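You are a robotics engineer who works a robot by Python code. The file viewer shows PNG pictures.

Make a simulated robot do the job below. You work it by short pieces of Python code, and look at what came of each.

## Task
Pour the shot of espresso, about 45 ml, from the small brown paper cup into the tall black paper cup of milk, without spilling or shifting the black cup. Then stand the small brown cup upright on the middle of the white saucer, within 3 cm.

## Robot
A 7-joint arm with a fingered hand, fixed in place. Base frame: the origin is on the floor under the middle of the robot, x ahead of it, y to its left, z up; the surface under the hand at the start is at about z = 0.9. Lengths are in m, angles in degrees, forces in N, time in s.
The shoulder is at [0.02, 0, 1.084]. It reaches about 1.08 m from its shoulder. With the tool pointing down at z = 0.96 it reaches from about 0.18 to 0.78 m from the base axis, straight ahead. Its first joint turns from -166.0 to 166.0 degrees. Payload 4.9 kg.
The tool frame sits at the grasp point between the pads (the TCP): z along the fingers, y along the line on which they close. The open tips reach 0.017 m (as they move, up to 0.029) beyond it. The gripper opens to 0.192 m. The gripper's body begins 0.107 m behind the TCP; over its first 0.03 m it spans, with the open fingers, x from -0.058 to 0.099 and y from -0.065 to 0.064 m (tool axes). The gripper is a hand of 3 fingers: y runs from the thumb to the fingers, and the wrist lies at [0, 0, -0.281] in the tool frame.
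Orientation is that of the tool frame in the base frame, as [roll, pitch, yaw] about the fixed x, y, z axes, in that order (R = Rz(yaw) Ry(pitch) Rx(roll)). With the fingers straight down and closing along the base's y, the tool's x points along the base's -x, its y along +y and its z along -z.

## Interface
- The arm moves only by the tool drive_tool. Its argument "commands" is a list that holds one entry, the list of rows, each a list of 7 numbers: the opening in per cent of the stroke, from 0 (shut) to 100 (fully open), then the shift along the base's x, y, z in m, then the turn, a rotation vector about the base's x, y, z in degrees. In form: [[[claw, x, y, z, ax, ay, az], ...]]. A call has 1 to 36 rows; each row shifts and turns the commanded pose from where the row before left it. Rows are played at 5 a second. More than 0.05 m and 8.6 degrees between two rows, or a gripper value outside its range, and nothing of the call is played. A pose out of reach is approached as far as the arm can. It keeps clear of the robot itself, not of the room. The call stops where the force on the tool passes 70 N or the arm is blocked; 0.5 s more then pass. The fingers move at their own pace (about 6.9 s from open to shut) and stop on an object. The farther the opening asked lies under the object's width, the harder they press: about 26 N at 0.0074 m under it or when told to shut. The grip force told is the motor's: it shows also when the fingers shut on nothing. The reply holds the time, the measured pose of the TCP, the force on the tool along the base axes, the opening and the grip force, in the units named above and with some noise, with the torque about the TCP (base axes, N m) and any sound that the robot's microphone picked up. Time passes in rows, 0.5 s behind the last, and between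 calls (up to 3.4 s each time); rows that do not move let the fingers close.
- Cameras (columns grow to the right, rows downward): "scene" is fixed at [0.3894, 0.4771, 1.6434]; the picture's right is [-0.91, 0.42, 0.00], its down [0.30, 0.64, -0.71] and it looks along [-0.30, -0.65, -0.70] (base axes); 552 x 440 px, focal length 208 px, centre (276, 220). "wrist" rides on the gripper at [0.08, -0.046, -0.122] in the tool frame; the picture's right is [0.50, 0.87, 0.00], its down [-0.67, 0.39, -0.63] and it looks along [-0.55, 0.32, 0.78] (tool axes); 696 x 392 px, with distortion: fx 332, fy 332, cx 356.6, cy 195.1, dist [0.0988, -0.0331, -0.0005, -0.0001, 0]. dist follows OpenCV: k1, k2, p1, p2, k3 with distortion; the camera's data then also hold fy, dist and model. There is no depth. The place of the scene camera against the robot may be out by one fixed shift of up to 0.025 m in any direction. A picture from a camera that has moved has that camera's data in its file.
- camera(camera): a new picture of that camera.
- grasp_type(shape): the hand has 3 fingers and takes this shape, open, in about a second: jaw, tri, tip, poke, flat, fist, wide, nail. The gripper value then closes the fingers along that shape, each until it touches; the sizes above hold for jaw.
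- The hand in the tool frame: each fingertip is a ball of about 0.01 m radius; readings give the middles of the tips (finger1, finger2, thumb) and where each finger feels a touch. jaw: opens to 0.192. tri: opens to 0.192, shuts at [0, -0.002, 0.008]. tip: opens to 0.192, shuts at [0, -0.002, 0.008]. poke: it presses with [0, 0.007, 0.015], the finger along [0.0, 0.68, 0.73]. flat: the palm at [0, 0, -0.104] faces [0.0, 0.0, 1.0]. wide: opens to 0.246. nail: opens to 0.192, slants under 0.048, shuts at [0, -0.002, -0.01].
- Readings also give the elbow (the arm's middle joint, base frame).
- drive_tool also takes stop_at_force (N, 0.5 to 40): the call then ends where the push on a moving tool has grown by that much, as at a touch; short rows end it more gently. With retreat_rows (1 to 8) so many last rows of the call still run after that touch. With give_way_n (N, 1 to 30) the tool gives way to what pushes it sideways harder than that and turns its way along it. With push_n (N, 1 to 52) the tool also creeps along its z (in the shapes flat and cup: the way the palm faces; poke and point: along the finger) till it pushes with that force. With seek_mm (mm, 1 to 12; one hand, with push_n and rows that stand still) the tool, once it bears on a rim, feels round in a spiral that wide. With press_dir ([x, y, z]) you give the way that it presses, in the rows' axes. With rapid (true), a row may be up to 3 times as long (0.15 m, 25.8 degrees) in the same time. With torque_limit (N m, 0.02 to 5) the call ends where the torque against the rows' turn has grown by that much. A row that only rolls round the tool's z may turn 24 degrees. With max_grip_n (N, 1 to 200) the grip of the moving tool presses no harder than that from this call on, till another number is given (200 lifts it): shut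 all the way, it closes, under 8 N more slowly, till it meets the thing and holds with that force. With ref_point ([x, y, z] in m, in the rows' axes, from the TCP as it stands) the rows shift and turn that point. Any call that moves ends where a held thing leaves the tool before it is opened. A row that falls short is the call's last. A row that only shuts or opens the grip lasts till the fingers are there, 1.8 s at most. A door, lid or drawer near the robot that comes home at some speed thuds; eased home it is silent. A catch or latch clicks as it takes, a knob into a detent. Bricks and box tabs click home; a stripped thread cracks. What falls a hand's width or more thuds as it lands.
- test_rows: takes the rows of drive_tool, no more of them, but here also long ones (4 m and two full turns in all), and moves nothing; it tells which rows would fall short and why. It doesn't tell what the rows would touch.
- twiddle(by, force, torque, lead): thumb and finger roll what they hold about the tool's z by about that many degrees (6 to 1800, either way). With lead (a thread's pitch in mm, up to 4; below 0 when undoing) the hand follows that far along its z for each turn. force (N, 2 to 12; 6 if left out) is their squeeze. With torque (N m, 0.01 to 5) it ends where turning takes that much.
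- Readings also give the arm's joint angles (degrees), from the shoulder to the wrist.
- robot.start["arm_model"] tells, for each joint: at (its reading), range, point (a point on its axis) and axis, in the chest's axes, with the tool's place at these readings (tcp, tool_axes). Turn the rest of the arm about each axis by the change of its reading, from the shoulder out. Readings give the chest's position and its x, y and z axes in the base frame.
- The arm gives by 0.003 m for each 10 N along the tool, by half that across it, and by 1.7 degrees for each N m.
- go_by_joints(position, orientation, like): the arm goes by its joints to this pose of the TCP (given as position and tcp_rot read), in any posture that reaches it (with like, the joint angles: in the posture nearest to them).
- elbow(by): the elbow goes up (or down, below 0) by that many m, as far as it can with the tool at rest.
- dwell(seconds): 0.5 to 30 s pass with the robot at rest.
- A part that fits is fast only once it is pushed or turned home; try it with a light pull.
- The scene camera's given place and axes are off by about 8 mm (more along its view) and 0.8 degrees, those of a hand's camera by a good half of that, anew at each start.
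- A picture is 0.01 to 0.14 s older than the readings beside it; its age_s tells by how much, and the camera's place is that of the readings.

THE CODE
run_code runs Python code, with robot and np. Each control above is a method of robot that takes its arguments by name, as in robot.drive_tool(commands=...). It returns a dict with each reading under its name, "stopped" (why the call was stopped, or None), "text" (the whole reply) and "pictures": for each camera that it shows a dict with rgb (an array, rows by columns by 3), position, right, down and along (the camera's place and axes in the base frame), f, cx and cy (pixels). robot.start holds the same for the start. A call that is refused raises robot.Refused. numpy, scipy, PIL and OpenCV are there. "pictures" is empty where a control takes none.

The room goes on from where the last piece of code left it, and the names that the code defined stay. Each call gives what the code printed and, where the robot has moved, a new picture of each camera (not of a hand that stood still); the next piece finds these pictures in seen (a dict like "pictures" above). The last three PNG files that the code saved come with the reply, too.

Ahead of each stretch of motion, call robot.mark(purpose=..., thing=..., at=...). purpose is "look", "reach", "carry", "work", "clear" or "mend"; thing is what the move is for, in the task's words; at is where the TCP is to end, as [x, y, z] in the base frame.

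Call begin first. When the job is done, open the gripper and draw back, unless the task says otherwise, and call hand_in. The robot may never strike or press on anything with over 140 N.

Request:
begin()

```text
The code runs in /workdir/runs/start0.
clock: 0.0
position: [0.5391, 0.0219, 1.2729]
tcp_rot: [-180.0, 0.0, -180.0]
ft_force: [0.3, 0.4, 0.7]
moment: [0.0, -0.01, 0.02]
gripper_width: 0.192
grasp_force: 0.1
shape: jaw
fingertips: [[0.0914, 0.0535, 0.0082], [-0.0905, 0.0532, 0.0081], [0.0001, -0.1055, 0.0077]]
joint angles: [-10.1, 16.0, -10.0, 72.8, 0.0, 101.2, -79.9]
elbow: [0.1262, 0.0192, 1.4356]
chest position: [-0.0003, -0.0005, 1.0838]
chest axes: [[1.0, 0.0, -0.0001], [0.0, 1.0, 0.0], [0.0001, 0.0, 1.0]]
at 0 s; pictures: scene, wrist
```

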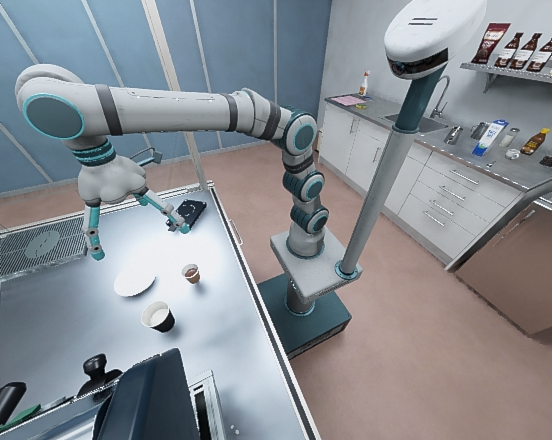

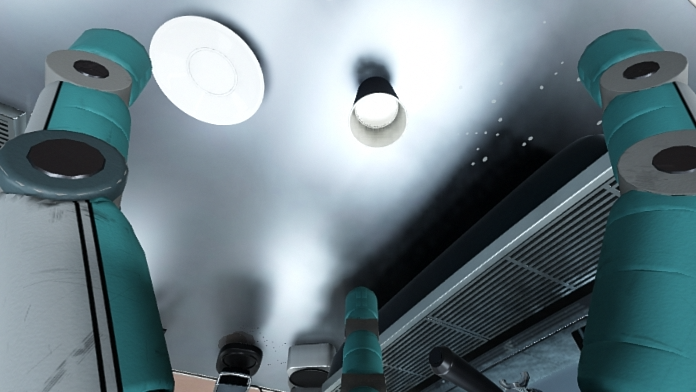

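```python
from PIL import Image
import cv2
s=robot.start
print({k:v for k,v in s.items() if k not in('pictures','text')})
for n,p in s['pictures'].items():
    print(n,{k:v for k,v in p.items() if k!='rgb'})
im=Image.fromarray(s['pictures']['scene']['rgb'])
im.crop((100,240,230,350)).resize((1170,990),Image.BICUBIC).save('a.png')
im.resize((1380,1100),Image.BICUBIC).save('b.png')
Image.fromarray(s['pictures']['wrist']['rgb']).resize((1392,784),Image.BICUBIC).save('c.png')
```

```text
{'stopped': None, 'clock': 0.0, 'position': [0.5391, 0.0219, 1.2729], 'tcp_rot': [-180.0, 0.0, -180.0], 'ft_force': [0.3, 0.4, 0.7], 'moment': [0.0, -0.01, 0.02], 'gripper_width': 0.192, 'grasp_force': 0.1, 'shape': 'jaw', 'fingertips': [[0.0914, 0.0535, 0.0082], [-0.0905, 0.0532, 0.0081], [0.0001, -0.1055, 0.0077]], 'joint angles': [-10.1, 16.0, -10.0, 72.8, 0.0, 101.2, -79.9], 'elbow': [0.1262, 0.0192, 1.4356], 'chest position': [-0.0003, -0.0005, 1.0838], 'chest axes': [[1.0, 0.0, -0.0001], [0.0, 1.0, 0.0], [0.0001, 0.0, 1.0]], 'arm_model': {'at': [-10.08, 16.0, -10.05, 72.83, -0.01, 101.22, -79.92], 'range': [[-164.0, 164.0], [-84.0, 118.0], [-26.0, 95.0], [2.0, 147.0], [-164.0, 164.0], [-115.0, 115.0], [-172.0, 172.0]], 'point': [[0.0199, 0.0, -0.1732], [0.0199, 0.0, 0.0002], [0.069, 0.0087, 0.1741], [0.1263, 0.0189, 0.3499], [0.2489, 0.0406, 0.415], [0.5374, 0.0226, 0.4708], [0.5374, 0.0226, 0.4008]], 'axis': [[0.0001, 0.0, -1.0], [-0.175, 0.9846, 0.0], [-0.175, 0.9846, 0.0], [-0.175, 0.9846, 0.0], [0.9657, 0.1717, 0.1947], [-0.175, 0.9846, -0.0001], [0.0, -0.0001, -1.0]], 'slides': [False, False, False, False, False, False, False], 'tcp': [0.5374, 0.0226, 0.1896], 'tool_axes': [[-1.0, 0.0, 0.0], [0.0, 1.0, -0.0001], [0.0, -0.0001, -1.0]]}}
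scene {'position': array([0.3894, 0.4771, 1.6434]), 'right': array([-0.9073,  0.4205,  0.    ]), 'down': array([ 0.2956,  0.6377, -0.7113]), 'along': array([-0.2991, -0.6453, -0.7029]), 'f': 208.1, 'cx': 276.0, 'cy': 220.0, 'age_s': 0.113}
wrist {'position': array([ 0.4578, -0.0234,  1.397 ]), 'right': array([-0.4991,  0.8665,  0.001 ]), 'down': array([0.672 , 0.3864, 0.6318]), 'along': array([ 0.5471,  0.3161, -0.7751]), 'f': 332.0, 'cx': 356.6, 'cy': 195.1, 'fy': 332.0, 'dist': array([ 0.0988, -0.0331, -0.0005, -0.0001,  0.    ]), 'model': 'radial', 'age_s': 0.027}
at 0 s; pictures: a.png, b.png, c.png
```

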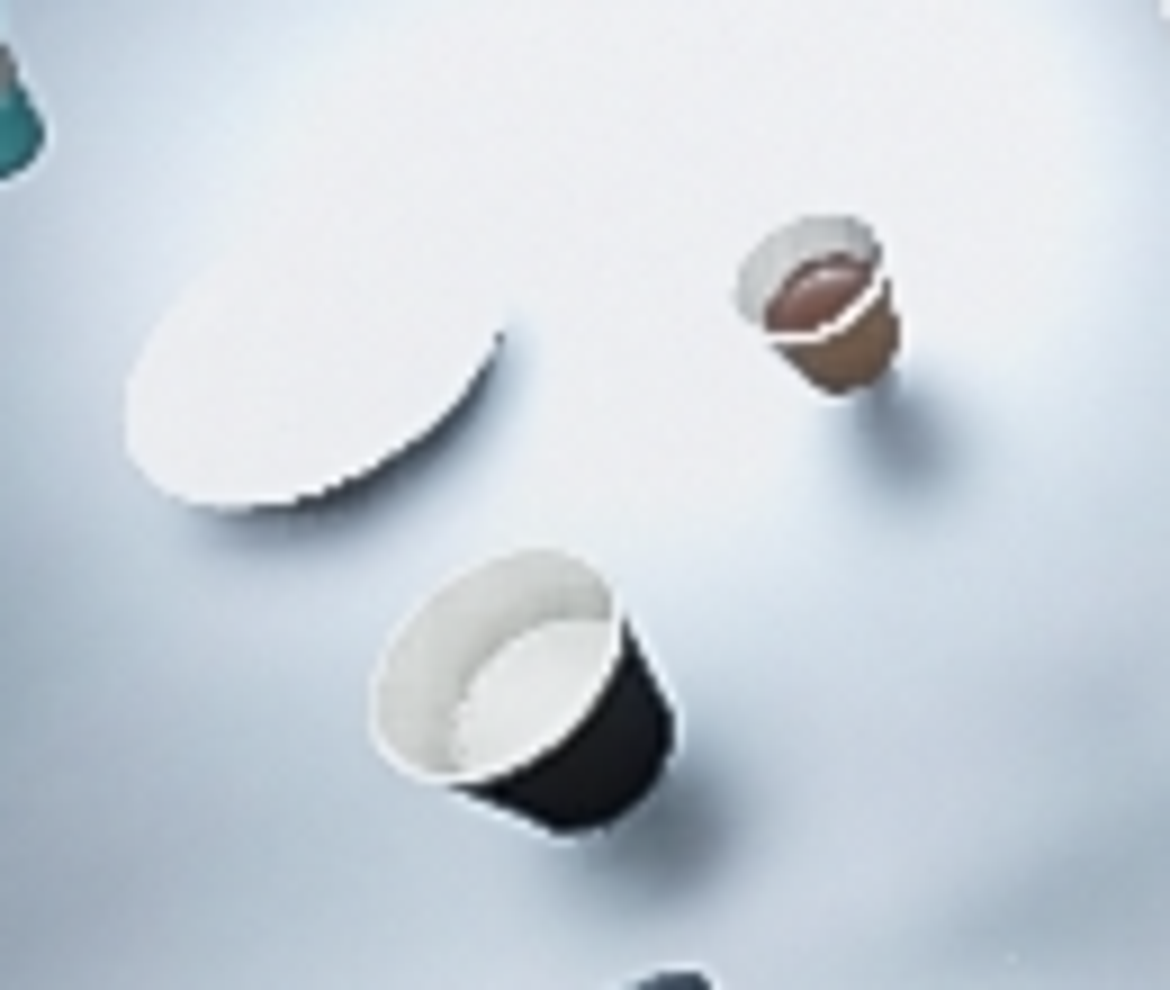

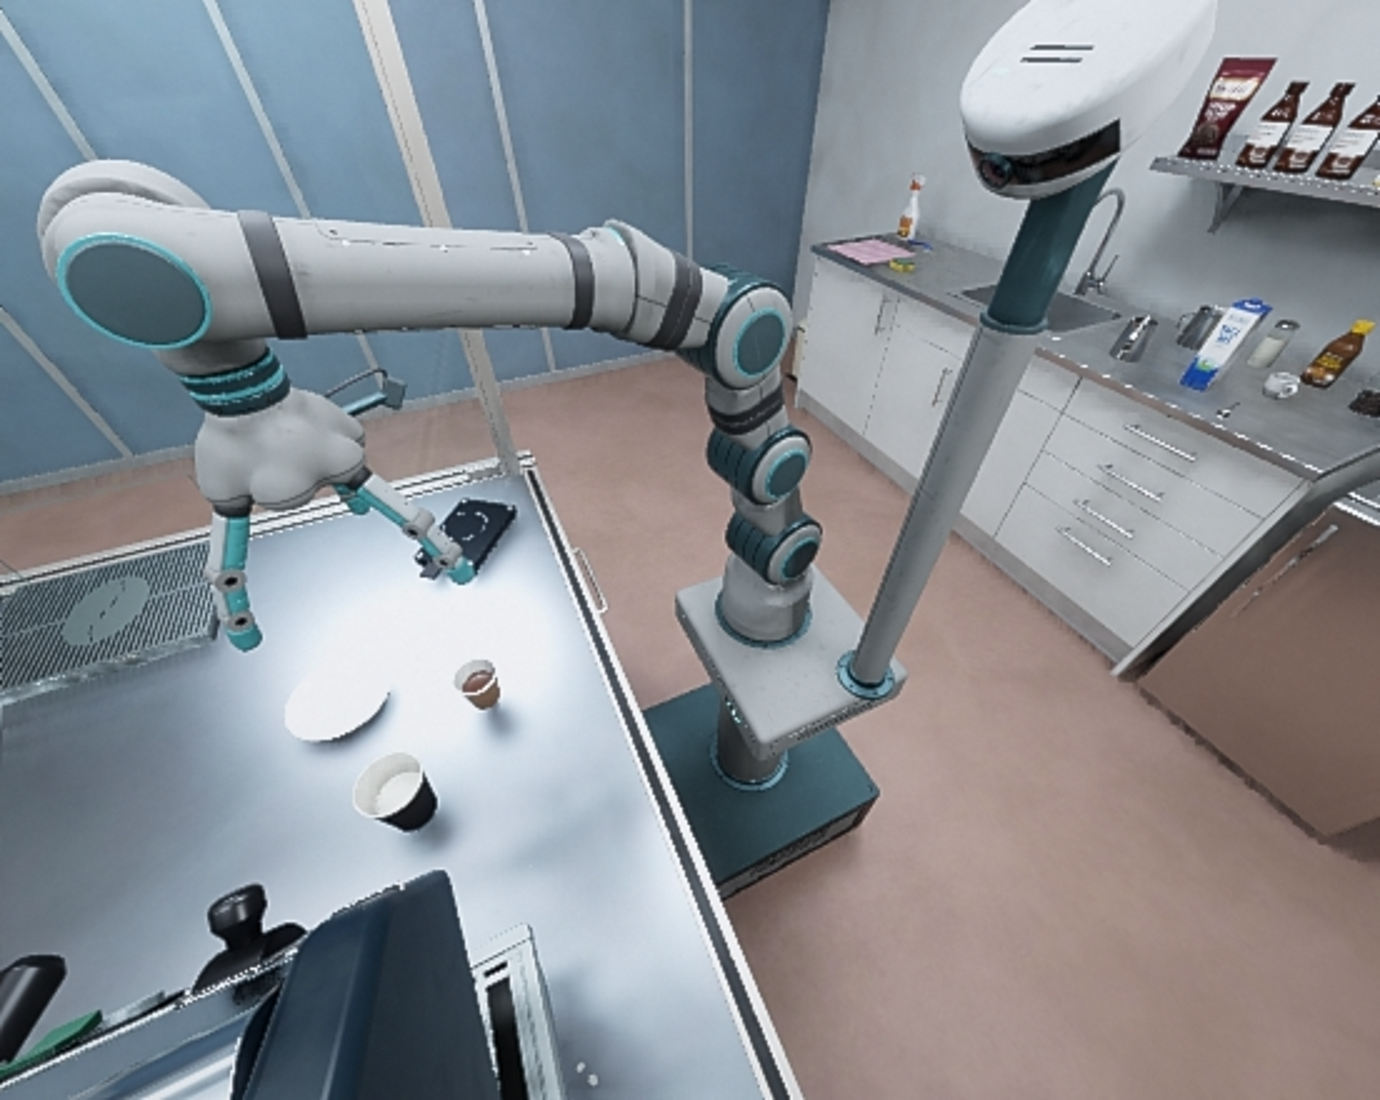

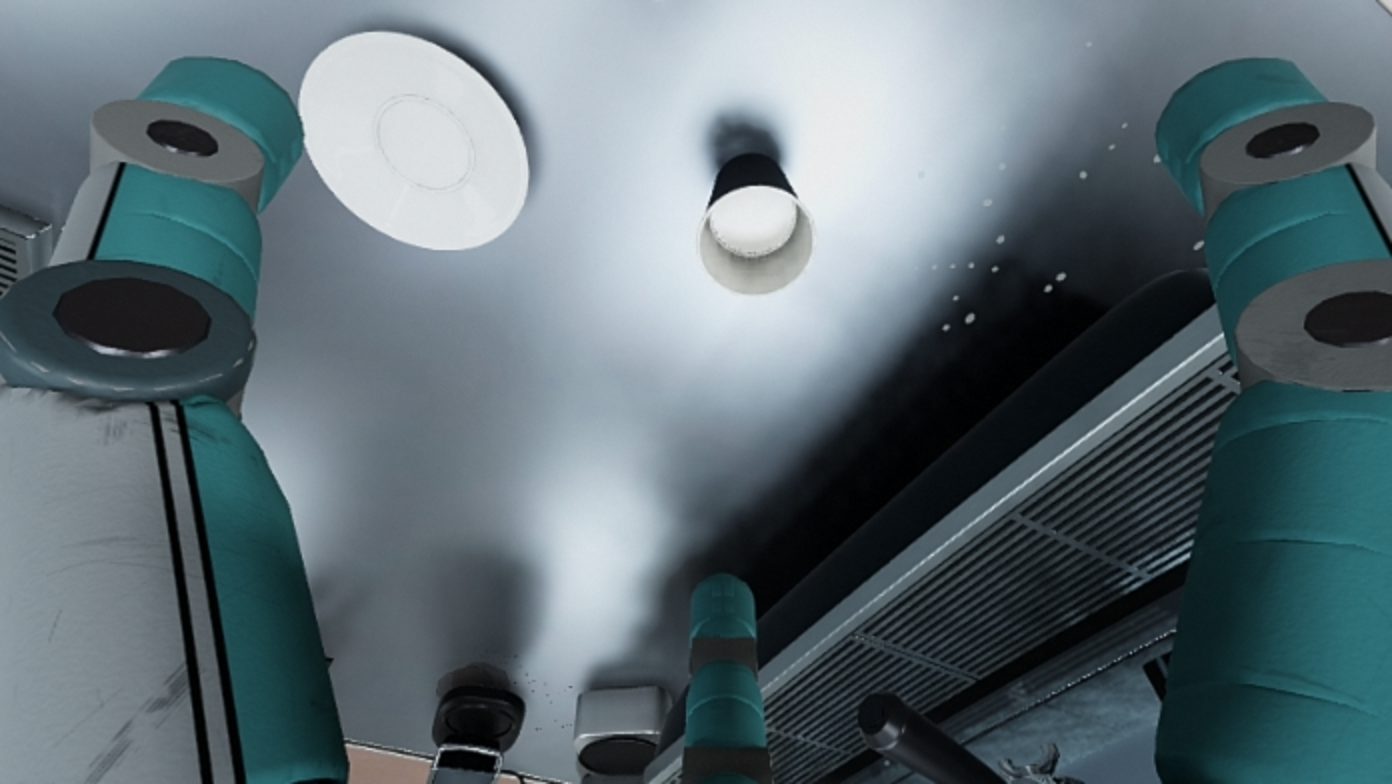

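```python
from scipy.spatial.transform import Rotation as Rot
from scipy.optimize import least_squares
def ray(p,u,v):
    if 'dist' in p:
        K=np.array([[p['f'],0,p['cx']],[0,p.get('fy',p['f']),p['cy']],[0,0,1]])
        x,y=cv2.undistortPoints(np.array([[[u,v]]],float),K,np.array(p['dist']))[0,0]
    else: x,y=(u-p['cx'])/p['f'],(v-p['cy'])/p['f']
    d=x*np.array(p['right'])+y*np.array(p['down'])+np.array(p['along'])
    return np.array(p['position']),d/np.linalg.norm(d)
def onz(p,u,v,z):
    o,d=ray(p,u,v); return o+d*(z-o[2])/d[2]
def proj(p,P):
    P=np.atleast_2d(P)-np.array(p['position'])
    z=P@np.array(p['along']);x=P@np.array(p['right'])/z;y=P@np.array(p['down'])/z
    if 'dist' in p:
        k1,k2,p1,p2,k3=p['dist'];r2=x*x+y*y;k=1+k1*r2+k2*r2**2+k3*r2**3
        x,y=x*k+2*p1*x*y+p2*(r2+2*x*x),y*k+p1*(r2+2*y*y)+2*p2*x*y
    return np.c_[p['cx']+p['f']*x,p['cy']+p.get('fy',p['f'])*y]
def tri(*rs):
    A=np.zeros((3,3));b=np.zeros(3)
    for o,d in rs:
        M=np.eye(3)-np.outer(d,d);A+=M;b+=M@o
    P=np.linalg.solve(A,b)
    return P,[np.linalg.norm(np.cross(P-o,d)) for o,d in rs]
S0=s['pictures']['scene'];W0=s['pictures']['wrist']
np.set_printoptions(precision=4,suppress=True)
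sc=lambda x,y:(100+x/9-.5,240+y/9-.5)
print('black rim',tri(ray(S0,*sc(497,665)),ray(W0,756/2-.5,239/2-.5)))
print('saucer',tri(ray(S0,*sc(315,380)),ray(W0,414/2-.5,141/2-.5)))
for z in(.9,.93,.95,.96,.97): print(z,onz(S0,*sc(810,278),z),onz(S0,*sc(852,350),z))
# fingertips
R0=Rot.from_euler('xyz',s['tcp_rot'],degrees=True).as_matrix()
for t in s['fingertips']:
    P=np.array(s['position'])+R0@t;print(P,proj(S0,P)*2.5,proj(W0,P)*2)
ims=[robot.camera(camera='scene')['pictures']['scene']['rgb'].astype(float) for i in range(8)]
SA=np.mean(ims,0)
ims=[robot.camera(camera='wrist')['pictures']['wrist']['rgb'].astype(float) for i in range(4)]
WA=np.mean(ims,0)
Image.fromarray(SA.astype(np.uint8)).crop((170,255,215,295)).resize((45*22,40*22),Image.BICUBIC).save('a.png')
Image.fromarray(SA.astype(np.uint8)).crop((135,295,185,340)).resize((50*20,45*20),Image.BICUBIC).save('b.png')
Image.fromarray(WA.astype(np.uint8)).crop((330,60,430,160)).resize((1000,1000),Image.BICUBIC).save('c.png')
```

```text
black rim (array([0.6154, 0.0981, 1.0017]), [np.float64(0.001434407169958423), np.float64(0.001434407169958492)])
saucer (array([ 0.717 , -0.1254,  0.9001]), [np.float64(0.0020705148732836696), np.float64(0.0020705148732835087)])
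0.9 [ 0.5165 -0.0884  0.9   ] [ 0.5052 -0.0433  0.9   ]
0.93 [ 0.5114 -0.0656  0.93  ] [ 0.5006 -0.0223  0.93  ]
0.95 [ 0.5079 -0.0503  0.95  ] [ 0.4974 -0.0083  0.95  ]
0.96 [ 0.5062 -0.0427  0.96  ] [ 0.4959 -0.0013  0.96  ]
0.97 [ 0.5045 -0.0351  0.97  ] [0.4943 0.0057 0.97  ]
[0.4477 0.0754 1.2647] [[462.8263 581.1747]] [[1205.8293  105.8776]]
[0.6296 0.0751 1.2648] [[246.2481 646.2626]] [[711.6418 596.134 ]]
[ 0.539  -0.0836  1.2652] [[358.4294 510.4416]] [[204.219  105.0435]]
at 0 s; pictures: a.png, b.png, c.png
```

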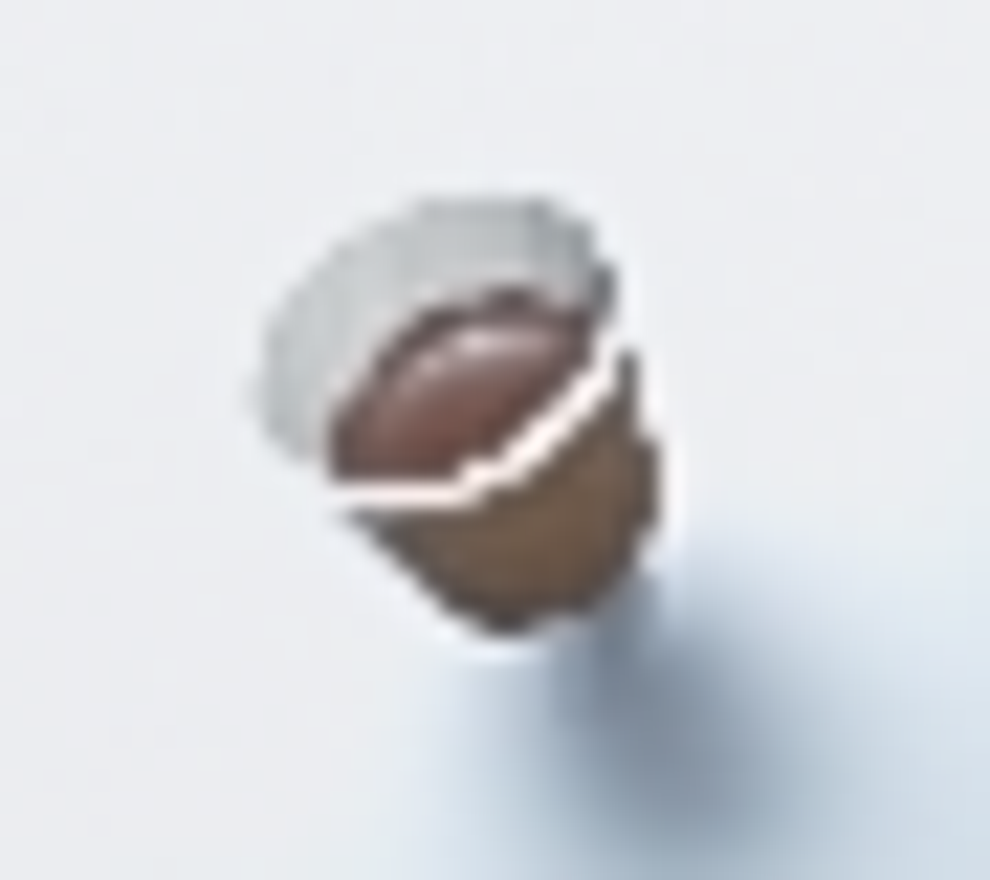

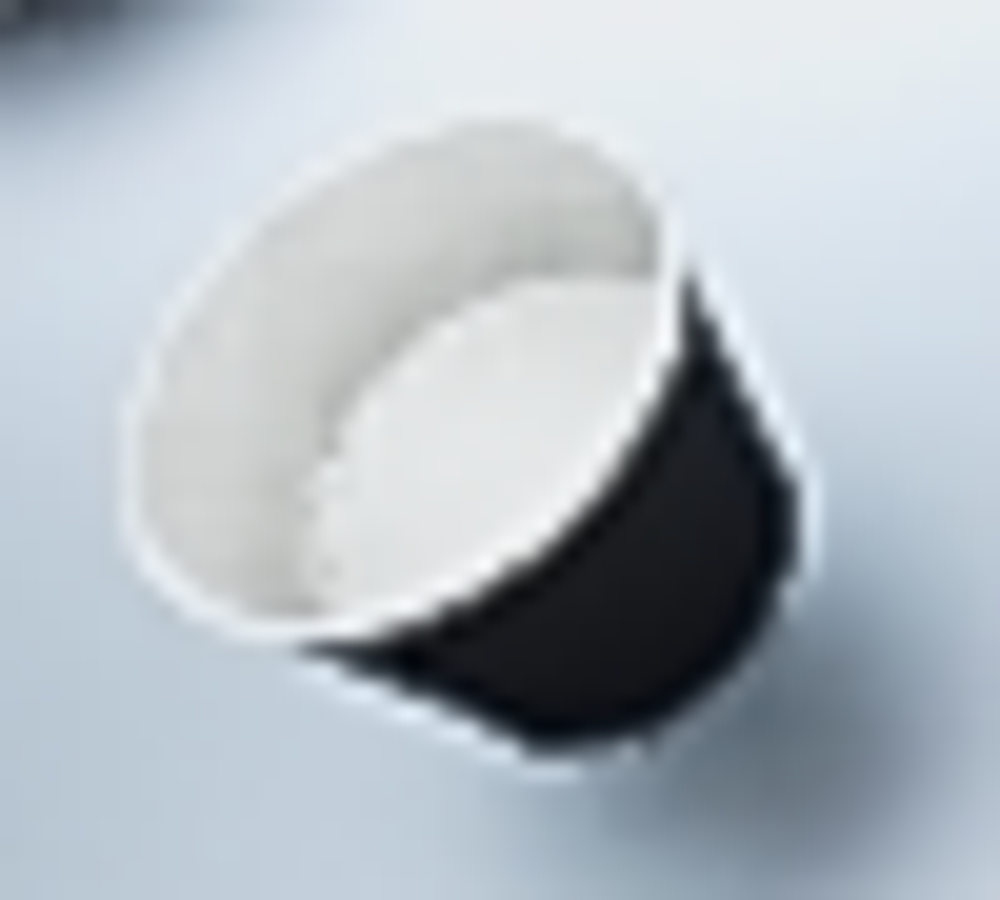

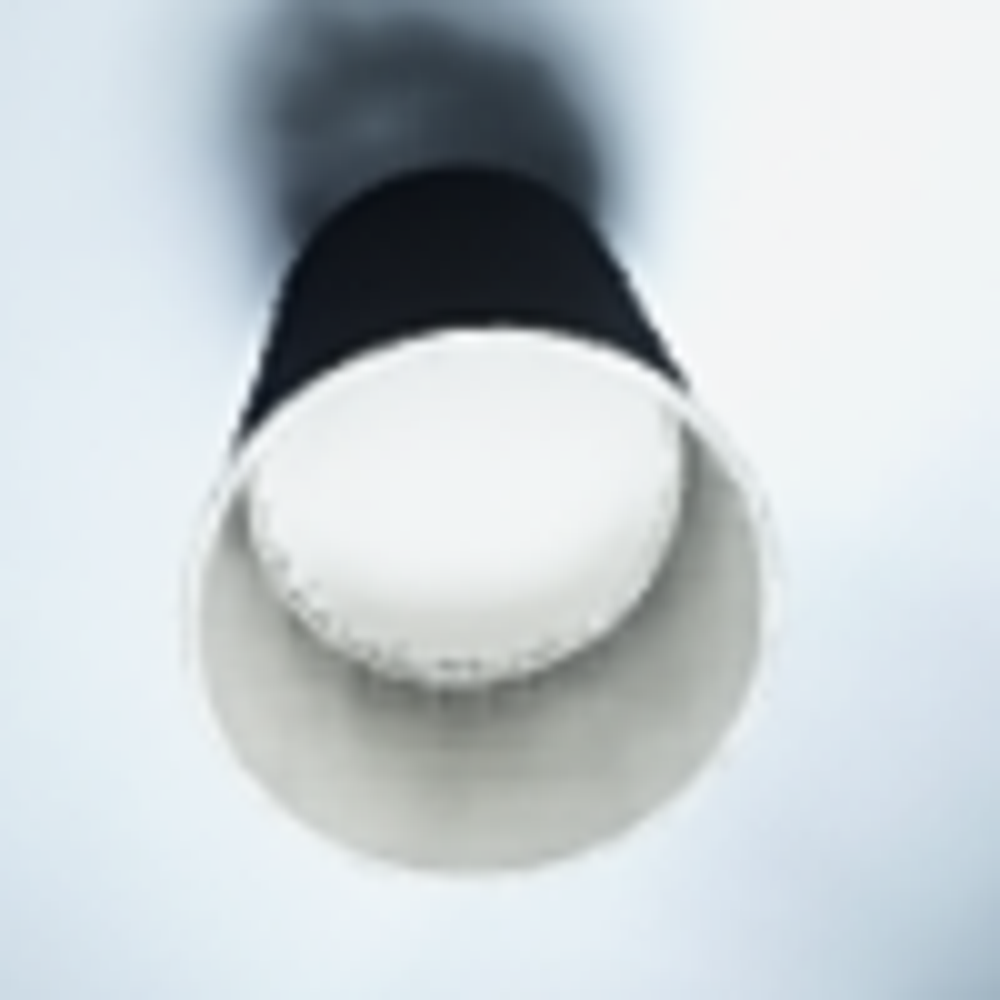

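```python
def circ(c,r,n=360):
    a=np.linspace(0,2*np.pi,n,endpoint=False);return np.c_[c[0]+r*np.cos(a),c[1]+r*np.sin(a),np.full(n,c[2])]
def cfit(p,pts,z):
    P=np.array([onz(p,u,v,z) for u,v in pts])[:,:2]
    r=least_squares(lambda x:np.linalg.norm(P-x[:2],axis=1)-x[2],[*P.mean(0),.03]);return r.x,np.std(r.fun)
T=lambda pts,x0,y0,k:[(x0+x/k-.5,y0+y/k-.5) for x,y in pts]
bw=T([(490,325),(350,358),(240,455),(190,600),(235,755),(350,845),(480,875),(630,835),(730,740),(775,590),(690,395),(600,345)],330,60,10)
bwb=T([(310,240),(380,185),(460,165),(540,182),(595,228)],330,60,10)
bwm=T([(248,500),(290,600),(370,665),(460,688),(560,660),(640,590),(688,470)],330,60,10)
bs=T([(490,108),(350,148),(220,245),(130,400),(130,540),(200,622),(300,645),(440,605),(570,520),(660,390),(686,260),(630,150)],135,295,20)
bsb=T([(530,755),(600,752),(690,710),(760,635),(800,540),(795,490)],135,295,20)
es=T([(480,190),(380,215),(290,285),(245,390),(280,475),(350,510),(450,510),(540,465),(615,380),(630,290),(570,200)],170,255,22)
esb=T([(470,622),(520,638),(590,612),(645,550),(662,480)],170,255,22)
sw=T([(380,31),(320,52),(299,110),(320,175),(380,230),(450,250),(505,230),(529,175),(510,110),(450,50)],0,0,2)
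swi=T([(410,94),(377,125),(395,170),(440,190),(473,158),(455,112)],0,0,2)
for z in(.99,1.0,1.01,1.02): print('black rim',z,cfit(W0,bw,z),cfit(S0,bs,z))
for z in(.89,.9,.91): print('black base',z,cfit(W0,bwb,z),cfit(S0,bsb,z))
for z in(.95,.96,.97): print('milk',z,cfit(W0,bwm,z))
for z in(.94,.95,.96,.97): print('brown rim',z,cfit(S0,es,z))
for z in(.89,.9): print('brown base',z,cfit(S0,esb,z))
for z in(.9,.905,.91,.92): print('saucer',z,cfit(W0,sw,z),cfit(W0,swi,z))
# obstacles
for nm,uv in dict(m1=(445,872),m2=(318,925),tray=(528,925),tamper=(238,905),scale=(470,530),edge1=(530,470),edge2=(790,1090),drain=(215,640)).items():
    print(nm,[onz(S0,uv[0]/2.5,uv[1]/2.5,z) for z in(.9,1.0,1.2,1.3,1.4)])
for uv in[(1200,275),(1220,310),(770,660),(875,715)]:
    print(uv,[onz(W0,uv[0]/2,uv[1]/2,z) for z in(.9,1.0,1.1,1.2)])
```

```text
black rim 0.99 (array([0.6208, 0.1036, 0.0392]), np.float64(0.0003508676286929283)) (array([0.6206, 0.0886, 0.0405]), np.float64(0.00036814031308589524))
black rim 1.0 (array([0.6168, 0.1004, 0.0383]), np.float64(0.0003422468024351199)) (array([0.6171, 0.0946, 0.0399]), np.float64(0.00036250608729639826))
black rim 1.01 (array([0.6128, 0.0973, 0.0373]), np.float64(0.00033362597617730104)) (array([0.6135, 0.1005, 0.0393]), np.float64(0.0003568718615069179))
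black rim 1.02 (array([0.6088, 0.0942, 0.0363]), np.float64(0.00032500514991948997)) (array([0.61  , 0.1064, 0.0387]), np.float64(0.0003512376357174029))
black base 0.89 (array([0.6248, 0.1064, 0.0282]), np.float64(0.0001359079395918902)) (array([0.6239, 0.0836, 0.0285]), np.float64(0.00017413881069247824))
black base 0.9 (array([0.6215, 0.1038, 0.0276]), np.float64(0.00013322730961964953)) (array([0.6208, 0.0888, 0.0281]), np.float64(0.00017182743810566082))
black base 0.91 (array([0.6182, 0.1013, 0.0271]), np.float64(0.00013054667964741972)) (array([0.6177, 0.0941, 0.0277]), np.float64(0.00016951606551881952))
milk 0.95 (array([0.6209, 0.1032, 0.031 ]), np.float64(0.00039865630699308866))
milk 0.96 (array([0.6173, 0.1004, 0.0303]), np.float64(0.0003897378213780268))
milk 0.97 (array([0.6136, 0.0976, 0.0296]), np.float64(0.0003808193357629689))
brown rim 0.94 (array([ 0.5093, -0.0584,  0.0329]), np.float64(0.00045580686496157654))
brown rim 0.95 (array([ 0.5076, -0.0508,  0.0324]), np.float64(0.00044932681285805376))
brown rim 0.96 (array([ 0.5059, -0.0432,  0.032 ]), np.float64(0.00044284676075453786))
brown rim 0.97 (array([ 0.5042, -0.0355,  0.0315]), np.float64(0.0004363667086510267))
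brown base 0.89 (array([ 0.5067, -0.0496,  0.0209]), np.float64(0.0006564907997789472))
brown base 0.9 (array([ 0.5051, -0.0426,  0.0206]), np.float64(0.0006477770912605251))
saucer 0.9 (array([ 0.7211, -0.1202,  0.0778]), np.float64(0.0004342896124142238)) (array([ 0.7124, -0.1172,  0.0335]), np.float64(0.0007799114659253455))
saucer 0.905 (array([ 0.7184, -0.1192,  0.077 ]), np.float64(0.00042992050162535256)) (array([ 0.7099, -0.1162,  0.0332]), np.float64(0.0007720652741152534))
saucer 0.91 (array([ 0.7158, -0.1183,  0.0762]), np.float64(0.0004255513908364727)) (array([ 0.7073, -0.1153,  0.0329]), np.float64(0.0007642190823051447))
saucer 0.92 (array([ 0.7105, -0.1163,  0.0747]), np.float64(0.0004168131692587123)) (array([ 0.7022, -0.1134,  0.0322]), np.float64(0.0007485266986849091))
m1 [array([0.5917, 0.1854, 0.9   ]), array([0.5645, 0.2246, 1.    ]), array([0.5101, 0.3031, 1.2   ]), array([0.4829, 0.3423, 1.3   ]), array([0.4556, 0.3816, 1.4   ])]
m2 [array([0.7335, 0.1797, 0.9   ]), array([0.6872, 0.2197, 1.    ]), array([0.5947, 0.2997, 1.2   ]), array([0.5484, 0.3397, 1.3   ]), array([0.5021, 0.3797, 1.4   ])]
tray [array([0.5096, 0.2835, 0.9   ]), array([0.4934, 0.3095, 1.    ]), array([0.4611, 0.3616, 1.2   ]), array([0.4449, 0.3877, 1.3   ]), array([0.4287, 0.4137, 1.4   ])]
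tamper [array([0.8216, 0.1171, 0.9   ]), array([0.7635, 0.1655, 1.    ]), array([0.6472, 0.2624, 1.2   ]), array([0.5891, 0.3108, 1.3   ]), array([0.5309, 0.3592, 1.4   ])]
scale [array([ 0.47  , -0.4557,  0.9   ]), array([ 0.4591, -0.3302,  1.    ]), array([ 0.4375, -0.0792,  1.2   ]), array([0.4266, 0.0462, 1.3   ]), array([0.4158, 0.1717, 1.4   ])]
edge1 [array([ 0.3073, -0.616 ,  0.9   ]), array([ 0.3184, -0.4689,  1.    ]), array([ 0.3405, -0.1749,  1.2   ]), array([ 0.3515, -0.0278,  1.3   ]), array([0.3625, 0.1192, 1.4   ])]
edge2 [array([0.3034, 0.5274, 0.9   ]), array([0.315 , 0.5206, 1.    ]), array([0.3381, 0.5071, 1.2   ]), array([0.3497, 0.5003, 1.3   ]), array([0.3613, 0.4936, 1.4   ])]
drain [array([ 0.9118, -0.35  ,  0.9   ]), array([ 0.8415, -0.2387,  1.    ]), array([ 0.701 , -0.0162,  1.2   ]), array([0.6307, 0.0951, 1.3   ]), array([0.5604, 0.2063, 1.4   ])]
(1200, 275) [array([0.5055, 0.4634, 0.9   ]), array([0.4959, 0.3654, 1.    ]), array([0.4863, 0.2675, 1.1   ]), array([0.4767, 0.1695, 1.2   ])]
(1220, 310) [array([0.5192, 0.5074, 0.9   ]), array([0.5069, 0.4006, 1.    ]), array([0.4945, 0.2938, 1.1   ]), array([0.4821, 0.187 , 1.2   ])]
(770, 660) [array([1.1947, 0.4943, 0.9   ]), array([1.0464, 0.3901, 1.    ]), array([0.8981, 0.286 , 1.1   ]), array([0.7499, 0.1818, 1.2   ])]
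(875, 715) [array([1.2447, 0.7187, 0.9   ]), array([1.0863, 0.5694, 1.    ]), array([0.928 , 0.4201, 1.1   ]), array([0.7697, 0.2708, 1.2   ])]
at 0 s; pictures: none, as the robot has not moved
```

```python
am=s['arm_model'];CH=np.array(s['chest position'])
q0=np.array(am['at']);PT=np.array(am['point']);AX=np.array(am['axis']);RG=np.array(am['range'])
def fk(q):
    R=np.eye(3);t=np.zeros(3);pts=[];axs=[]
    for i in range(7):
        pts.append(R@PT[i]+t+CH);axs.append(R@AX[i])
        Ri=Rot.from_rotvec(AX[i]/np.linalg.norm(AX[i])*np.radians(q[i]-q0[i])).as_matrix()
        t=t+R@(PT[i]-Ri@PT[i]);R=R@Ri
    return R@np.array(am['tcp'])+t+CH,R@np.array(am['tool_axes']).T,np.array(pts),np.array(axs)
def ik(P,R,qi):
    def f(q):
        p,r,_,_=fk(q);return np.r_[(p-P)*1000,Rot.from_matrix(r@R.T).as_rotvec()*300,(q-qi)*.02]
    r=least_squares(f,np.clip(qi,RG[:,0]+.1,RG[:,1]-.1),bounds=(RG[:,0],RG[:,1]));return r.x,np.linalg.norm(r.fun[:6])
RD=np.diag([-1.,1,-1])
Rz=lambda a:Rot.from_euler('z',a,degrees=True).as_matrix()
BK=np.array([.621,.103,.992])
for da in(-90,-110,-125,-140):
    d=np.array([np.cos(np.radians(da)),np.sin(np.radians(da)),0]);ax=np.cross([0,0,1],d)
    Rg=Rz(da+30)@RD;q=q0.copy();print('dir',da)
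    for th in(0,20,40,50,60,70,80,90,100,105):
        Rt=Rot.from_rotvec(ax*np.radians(th)).as_matrix()
        lip=BK-d*.015+[0,0,.028];P=lip-Rt@(d*.031)
        q,e=ik(P,Rt@Rg,q);_,_,pts,axs=fk(q)
        print(th,q.round(0),round(e,2),'wrist',pts[5].round(3),'ax6',axs[5].round(2))
# overlay of wrist housing
im=cv2.resize(SA.astype(np.uint8),None,fx=5,fy=5,interpolation=cv2.INTER_CUBIC)
_,_,pts,axs=fk(q0)
def circ3(c,n,r,k=90):
    n=n/np.linalg.norm(n);u=np.cross(n,[.3,.5,.8]);u/=np.linalg.norm(u);v=np.cross(n,u);a=np.linspace(0,2*np.pi,k)
    return c+r*(np.outer(np.cos(a),u)+np.outer(np.sin(a),v))
def draw(im,p,P,k,col): cv2.polylines(im,[((proj(p,P)+.5)*k).astype(np.int32)],False,col,1)
for o in(-.06,0,.06): draw(im,S0,circ3(pts[5]+axs[5]*o,axs[5],.055),5,(255,0,0))
for zz,r in((-.107,.064),(-.165,.05),(-.2,.04)): draw(im,S0,circ3(np.array(s['position'])+R0@[0,0,zz],R0[:,2],r),5,(255,255,0))
Image.fromarray(im[250:1400,0:1200]).save('a.png')
```

```text
dir -90
0 [-20.  27.   1.  79.  -0.  73. -10.] 0.01 wrist [0.621 0.149 1.301] ax6 [-0.35  0.94  0.  ]
20 [-11.  25.   0.  80.  21.  72. -25.] 0.0 wrist [0.621 0.051 1.295] ax6 [-0.08  0.94  0.34]
40 [ -1.  26.   1.  80.  41.  76. -41.] 0.0 wrist [ 0.621 -0.039  1.255] ax6 [0.18 0.75 0.63]
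50 [  3.  28.   2.  79.  51.  80. -47.] 0.0 wrist [ 0.621 -0.077  1.224] ax6 [0.3  0.61 0.73]
60 [  7.  31.   3.  78.  60.  85. -53.] 0.0 wrist [ 0.621 -0.11   1.187] ax6 [0.39 0.46 0.8 ]
70 [ 10.  34.   4.  77.  68.  90. -58.] 0.0 wrist [ 0.621 -0.136  1.145] ax6 [0.46 0.3  0.83]
80 [ 13.  38.   6.  76.  75.  96. -61.] 0.0 wrist [ 0.621 -0.154  1.099] ax6 [0.52 0.15 0.84]
90 [ 14.  43.   7.  74.  82. 102. -64.] 0.0 wrist [ 0.621 -0.163  1.051] ax6 [0.56 0.   0.83]
100 [ 15.  47.   8.  72.  89. 108. -66.] 0.0 wrist [ 0.621 -0.164  1.002] ax6 [ 0.58 -0.14  0.8 ]
105 [ 15.  50.   8.  71.  93. 111. -66.] 0.0 wrist [ 0.621 -0.162  0.977] ax6 [ 0.59 -0.21  0.78]
dir -110
0 [-20.  30.  -0.  76.  -0.  74.  10.] 0.01 wrist [0.637 0.146 1.301] ax6 [-0.33  0.94  0.  ]
20 [-12.  22.   1.  84.  19.  63.  -6.] 0.0 wrist [0.603 0.054 1.295] ax6 [-0.1   0.95  0.31]
40 [ -2.  18.   4.  89.  43.  60. -27.] 0.01 wrist [ 0.572 -0.03   1.255] ax6 [0.21 0.74 0.64]
50 [  3.  18.   5.  90.  56.  62. -38.] 0.0 wrist [ 0.559 -0.067  1.224] ax6 [0.36 0.55 0.76]
60 [  8.  19.   7.  91.  67.  67. -49.] 0.0 wrist [ 0.548 -0.097  1.187] ax6 [0.47 0.33 0.82]
70 [ 11.  21.  10.  91.  77.  73. -58.] 0.0 wrist [ 0.539 -0.121  1.145] ax6 [0.55 0.12 0.83]
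80 [ 14.  24.  12.  91.  85.  80. -66.] 0.0 wrist [ 0.533 -0.138  1.099] ax6 [ 0.6  -0.07  0.8 ]
90 [ 16.  28.  14.  90.  92.  87. -72.] 0.0 wrist [ 0.53  -0.147  1.051] ax6 [ 0.62 -0.23  0.75]
100 [ 17.  33.  16.  88.  99.  95. -76.] 0.0 wrist [ 0.53  -0.148  1.002] ax6 [ 0.64 -0.36  0.68]
105 [ 17.  36.  17.  86. 102.  99. -78.] 0.0 wrist [ 0.53  -0.146  0.977] ax6 [ 0.64 -0.42  0.65]
dir -125
0 [-19.  32.  -1.  74.  -0.  75.  24.] 0.01 wrist [0.647 0.141 1.301] ax6 [-0.32  0.95  0.  ]
20 [-13.  20.   2.  87.  16.  58.  11.] 0.01 wrist [0.591 0.06  1.295] ax6 [-0.13  0.96  0.26]
40 [ -4.  12.   5.  95.  42.  48. -14.] 0.01 wrist [ 0.54  -0.013  1.255] ax6 [0.2  0.76 0.62]
50 [  1.  10.   8.  97.  58.  48. -30.] 0.0 wrist [ 0.517 -0.045  1.224] ax6 [0.37 0.52 0.77]
60 [  6.   9.  11.  99.  73.  52. -46.] 0.0 wrist [ 0.499 -0.071  1.187] ax6 [0.5  0.24 0.83]
70 [ 11.  10.  15. 100.  86.  59. -59.] 0.0 wrist [ 0.484 -0.092  1.145] ax6 [ 0.57 -0.04  0.82]
80 [ 14.  13.  18. 100.  96.  68. -70.] 0.0 wrist [ 0.474 -0.107  1.099] ax6 [ 0.6  -0.26  0.75]
90 [ 16.  17.  21.  99. 104.  77. -78.] 0.0 wrist [ 0.468 -0.115  1.051] ax6 [ 0.61 -0.43  0.67]
100 [ 17.  22.  24.  97. 110.  87. -84.] 0.0 wrist [ 0.468 -0.116  1.002] ax6 [ 0.61 -0.55  0.57]
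105 [ 17.  25.  25.  95. 113.  92. -87.] 0.0 wrist [ 0.469 -0.114  0.977] ax6 [ 0.6  -0.6   0.53]
dir -140
0 [-18.  33.  -1.  72.  -0.  76.  38.] 0.01 wrist [0.656 0.133 1.301] ax6 [-0.31  0.95  0.  ]
20 [-14.  18.   3.  89.  11.  53.  29.] 0.01 wrist [0.581 0.07  1.295] ax6 [-0.17  0.97  0.18]
40 [ -8.   7.   7. 100.  36.  36.   4.] 0.01 wrist [0.512 0.012 1.255] ax6 [0.13 0.84 0.53]
50 [ -3.   3.  11. 102.  57.  33. -18.] 0.01 wrist [ 0.483 -0.013  1.224] ax6 [0.35 0.56 0.75]
60 [  3.  -1.  18. 103.  80.  37. -42.] 0.01 wrist [ 0.458 -0.034  1.187] ax6 [0.51 0.15 0.85]
70 [  8.  -2.  25. 104.  98.  45. -62.] 0.01 wrist [ 0.438 -0.05   1.145] ax6 [ 0.56 -0.22  0.8 ]
80 [ 12.  -2.  30. 104. 110.  56. -76.] 0.0 wrist [ 0.424 -0.062  1.099] ax6 [ 0.55 -0.47  0.69]
90 [ 14.   2.  35. 103. 119.  68. -86.] 0.0 wrist [ 0.417 -0.068  1.051] ax6 [ 0.53 -0.63  0.57]
100 [ 15.   7.  39. 100. 125.  80. -92.] 0.0 wrist [ 0.416 -0.069  1.002] ax6 [ 0.51 -0.73  0.46]
105 [ 15.  10.  41.  98. 127.  86. -95.] 0.0 wrist [ 0.418 -0.067  0.977] ax6 [ 0.5  -0.76  0.41]
at 0 s; pictures: a.png
```

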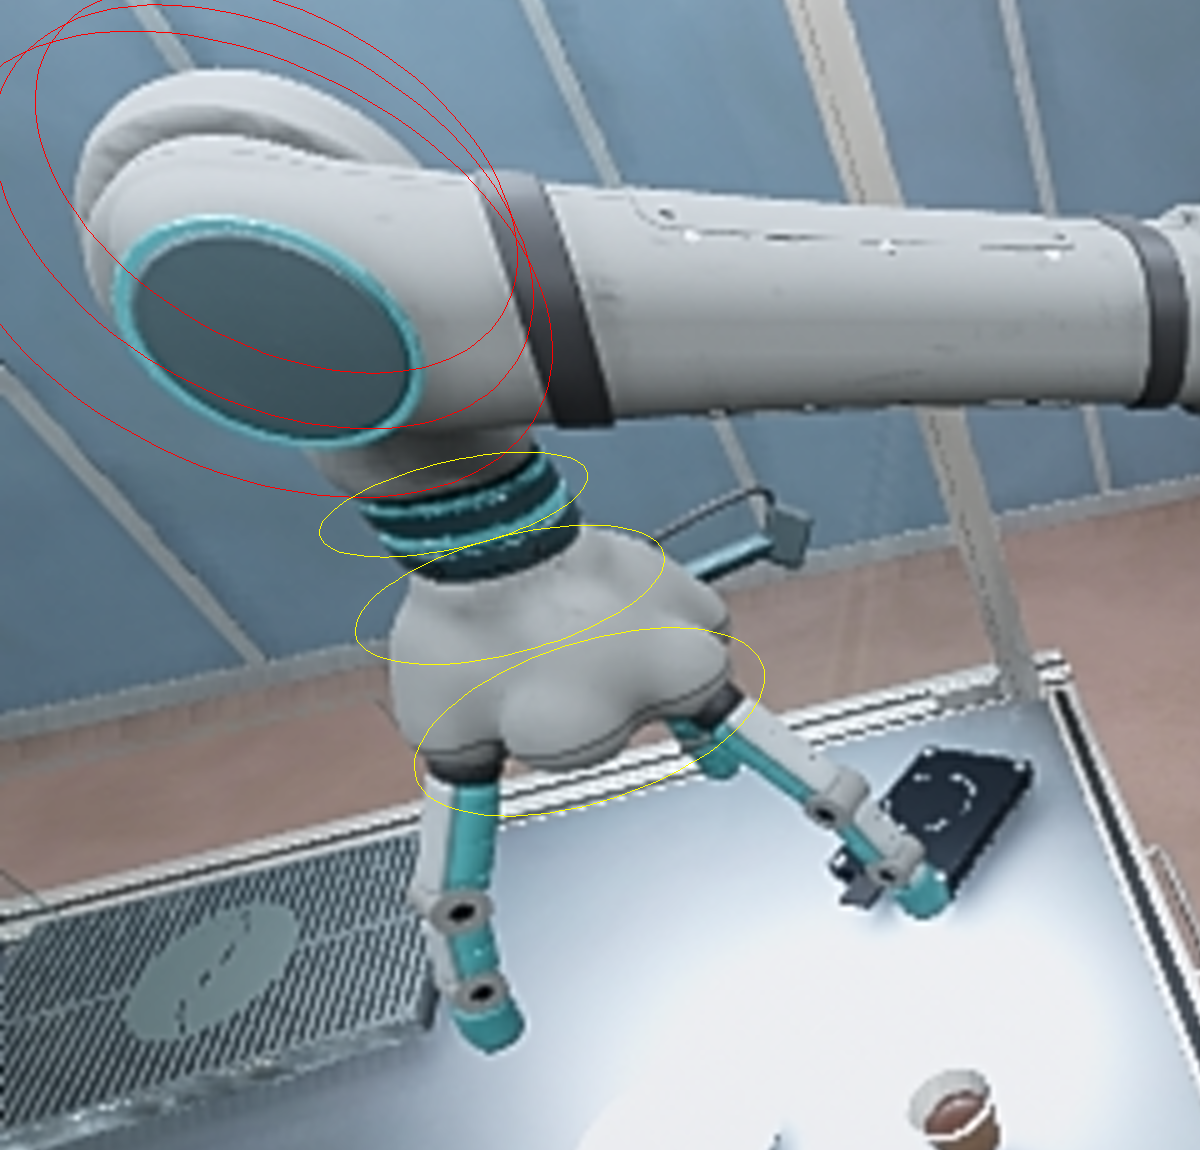

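```python
DA=-115
d=np.array([np.cos(np.radians(DA)),np.sin(np.radians(DA)),0]);ax=np.cross([0,0,1],d)
RG_=Rz(DA+30)@RD
cur=dict(P=np.array(s['position']),R=R0.copy(),g=100.)
def mkrows(poses):
    P,R=cur['P'],cur['R'];rows=[]
    for p,r,g in poses:
        rows.append([float(g),*map(float,p-P),*map(float,Rot.from_matrix(r@R.T).as_rotvec(degrees=True))]);P,R=p,r
    return rows
def play(poses,**k):
    r=robot.drive_tool(commands=[mkrows(poses)],**k)
    cur.update(P=poses[-1][0].copy(),R=poses[-1][1].copy(),g=poses[-1][2])
    print(r['text']);print('cmd',cur['P'],Rot.from_matrix(cur['R']).as_euler('xyz',degrees=True));return r
ss=lambda t:np.clip(t,0,1)**2*(3-2*np.clip(t,0,1))
def slerp(A,B,t): return Rot.from_rotvec(Rot.from_matrix(B@A.T).as_rotvec()*t).as_matrix()@A
def line(P,R,g,n):
    P=np.array(P,float);return [(cur['P']+(P-cur['P'])*ss(i/n),slerp(cur['R'],R,ss(i/n)),g) for i in range(1,n+1)]
tgt=[.506,-.029,1.03]
ps=line(tgt,RG_,55,17)
print(robot.test_rows(commands=[mkrows(ps)])['text'])
robot.mark(purpose='reach',thing='small brown paper cup',at=[.506,-.029,.96])
r1=play(ps)
```

```text
every row is in reach
fingertips at the last pose, as now bent (base frame): [[0.549, 0.067, 1.022], [0.565, -0.114, 1.022], [0.399, -0.037, 1.022]]
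clock: 3.7
position: [0.504, -0.0286, 1.0303]
tcp_rot: [-179.8, -0.1, 95.1]
ft_force: [0.5, -0.6, -0.4]
moment: [0.01, 0.02, -0.01]
gripper_width: 0.1048
grasp_force: 0.0
shape: jaw
fingertips: [[0.0528, 0.0312, 0.0087], [-0.0534, 0.0315, 0.0072], [0.0, -0.0631, 0.0072]]
joint angles: [-4.7, 3.8, 4.3, 104.6, 0.1, 67.4, -0.4]
elbow: [0.0959, 0.0031, 1.4375]
joints allow a turn about the tool's z of: [170.0, -170.0]
chest position: [-0.0003, -0.0005, 1.0838]
chest axes: [[1.0, 0.0, -0.0001], [0.0, 1.0, 0.0], [0.0001, 0.0, 1.0]]
cmd [ 0.506 -0.029  1.03 ] [180.   0.  95.]
at 4 s; pictures: scene, wrist
```

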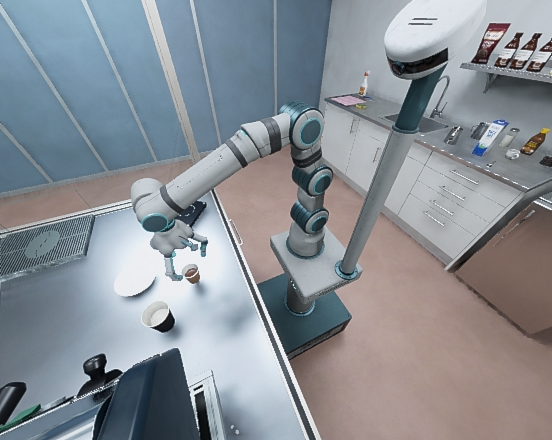

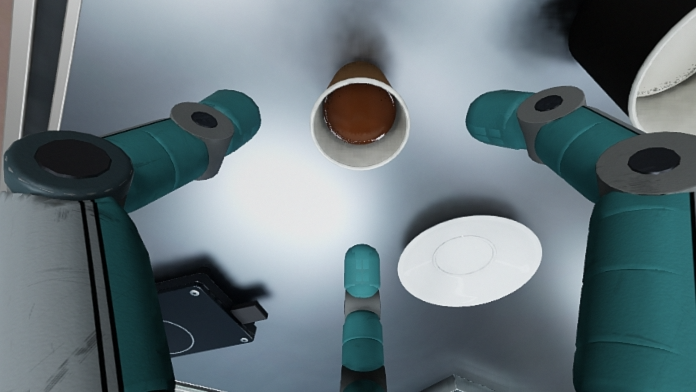

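```python
def avgpic(c,n=4):
    ps=[robot.camera(camera=c)['pictures'][c] for i in range(n)]
    p=dict(ps[-1]);p['rgb']=np.mean([q['rgb'] for q in ps],0).astype(np.uint8)
    for k in('position','right','down','along'):p[k]=np.mean([q[k] for q in ps],0)
    return p
def crop(p,box,k,fn): Image.fromarray(p['rgb']).crop(box).resize(((box[2]-box[0])*k,(box[3]-box[1])*k),Image.BICUBIC).save(fn)
W1=avgpic('wrist');print({k:v for k,v in W1.items() if k!='rgb'})
print(robot.camera(camera='wrist')['text'])
crop(W1,(300,50,420,180),8,'a.png');crop(W1,(385,200,555,320),7,'b.png');crop(W1,(546,0,696,150),7,'c.png')
```

```text
{'position': array([0.4509, 0.0474, 1.1528]), 'right': array([ 0.8185,  0.5746, -0.0008]), 'down': array([ 0.4469, -0.6356,  0.6296]), 'along': array([ 0.3612, -0.5156, -0.7769]), 'f': 332.0, 'cx': 356.6, 'cy': 195.1, 'fy': 332.0, 'dist': array([ 0.0988, -0.0331, -0.0005, -0.0001,  0.    ]), 'model': 'radial', 'age_s': 0.028}
taken
at 4 s; pictures: a.png, b.png, c.png
```

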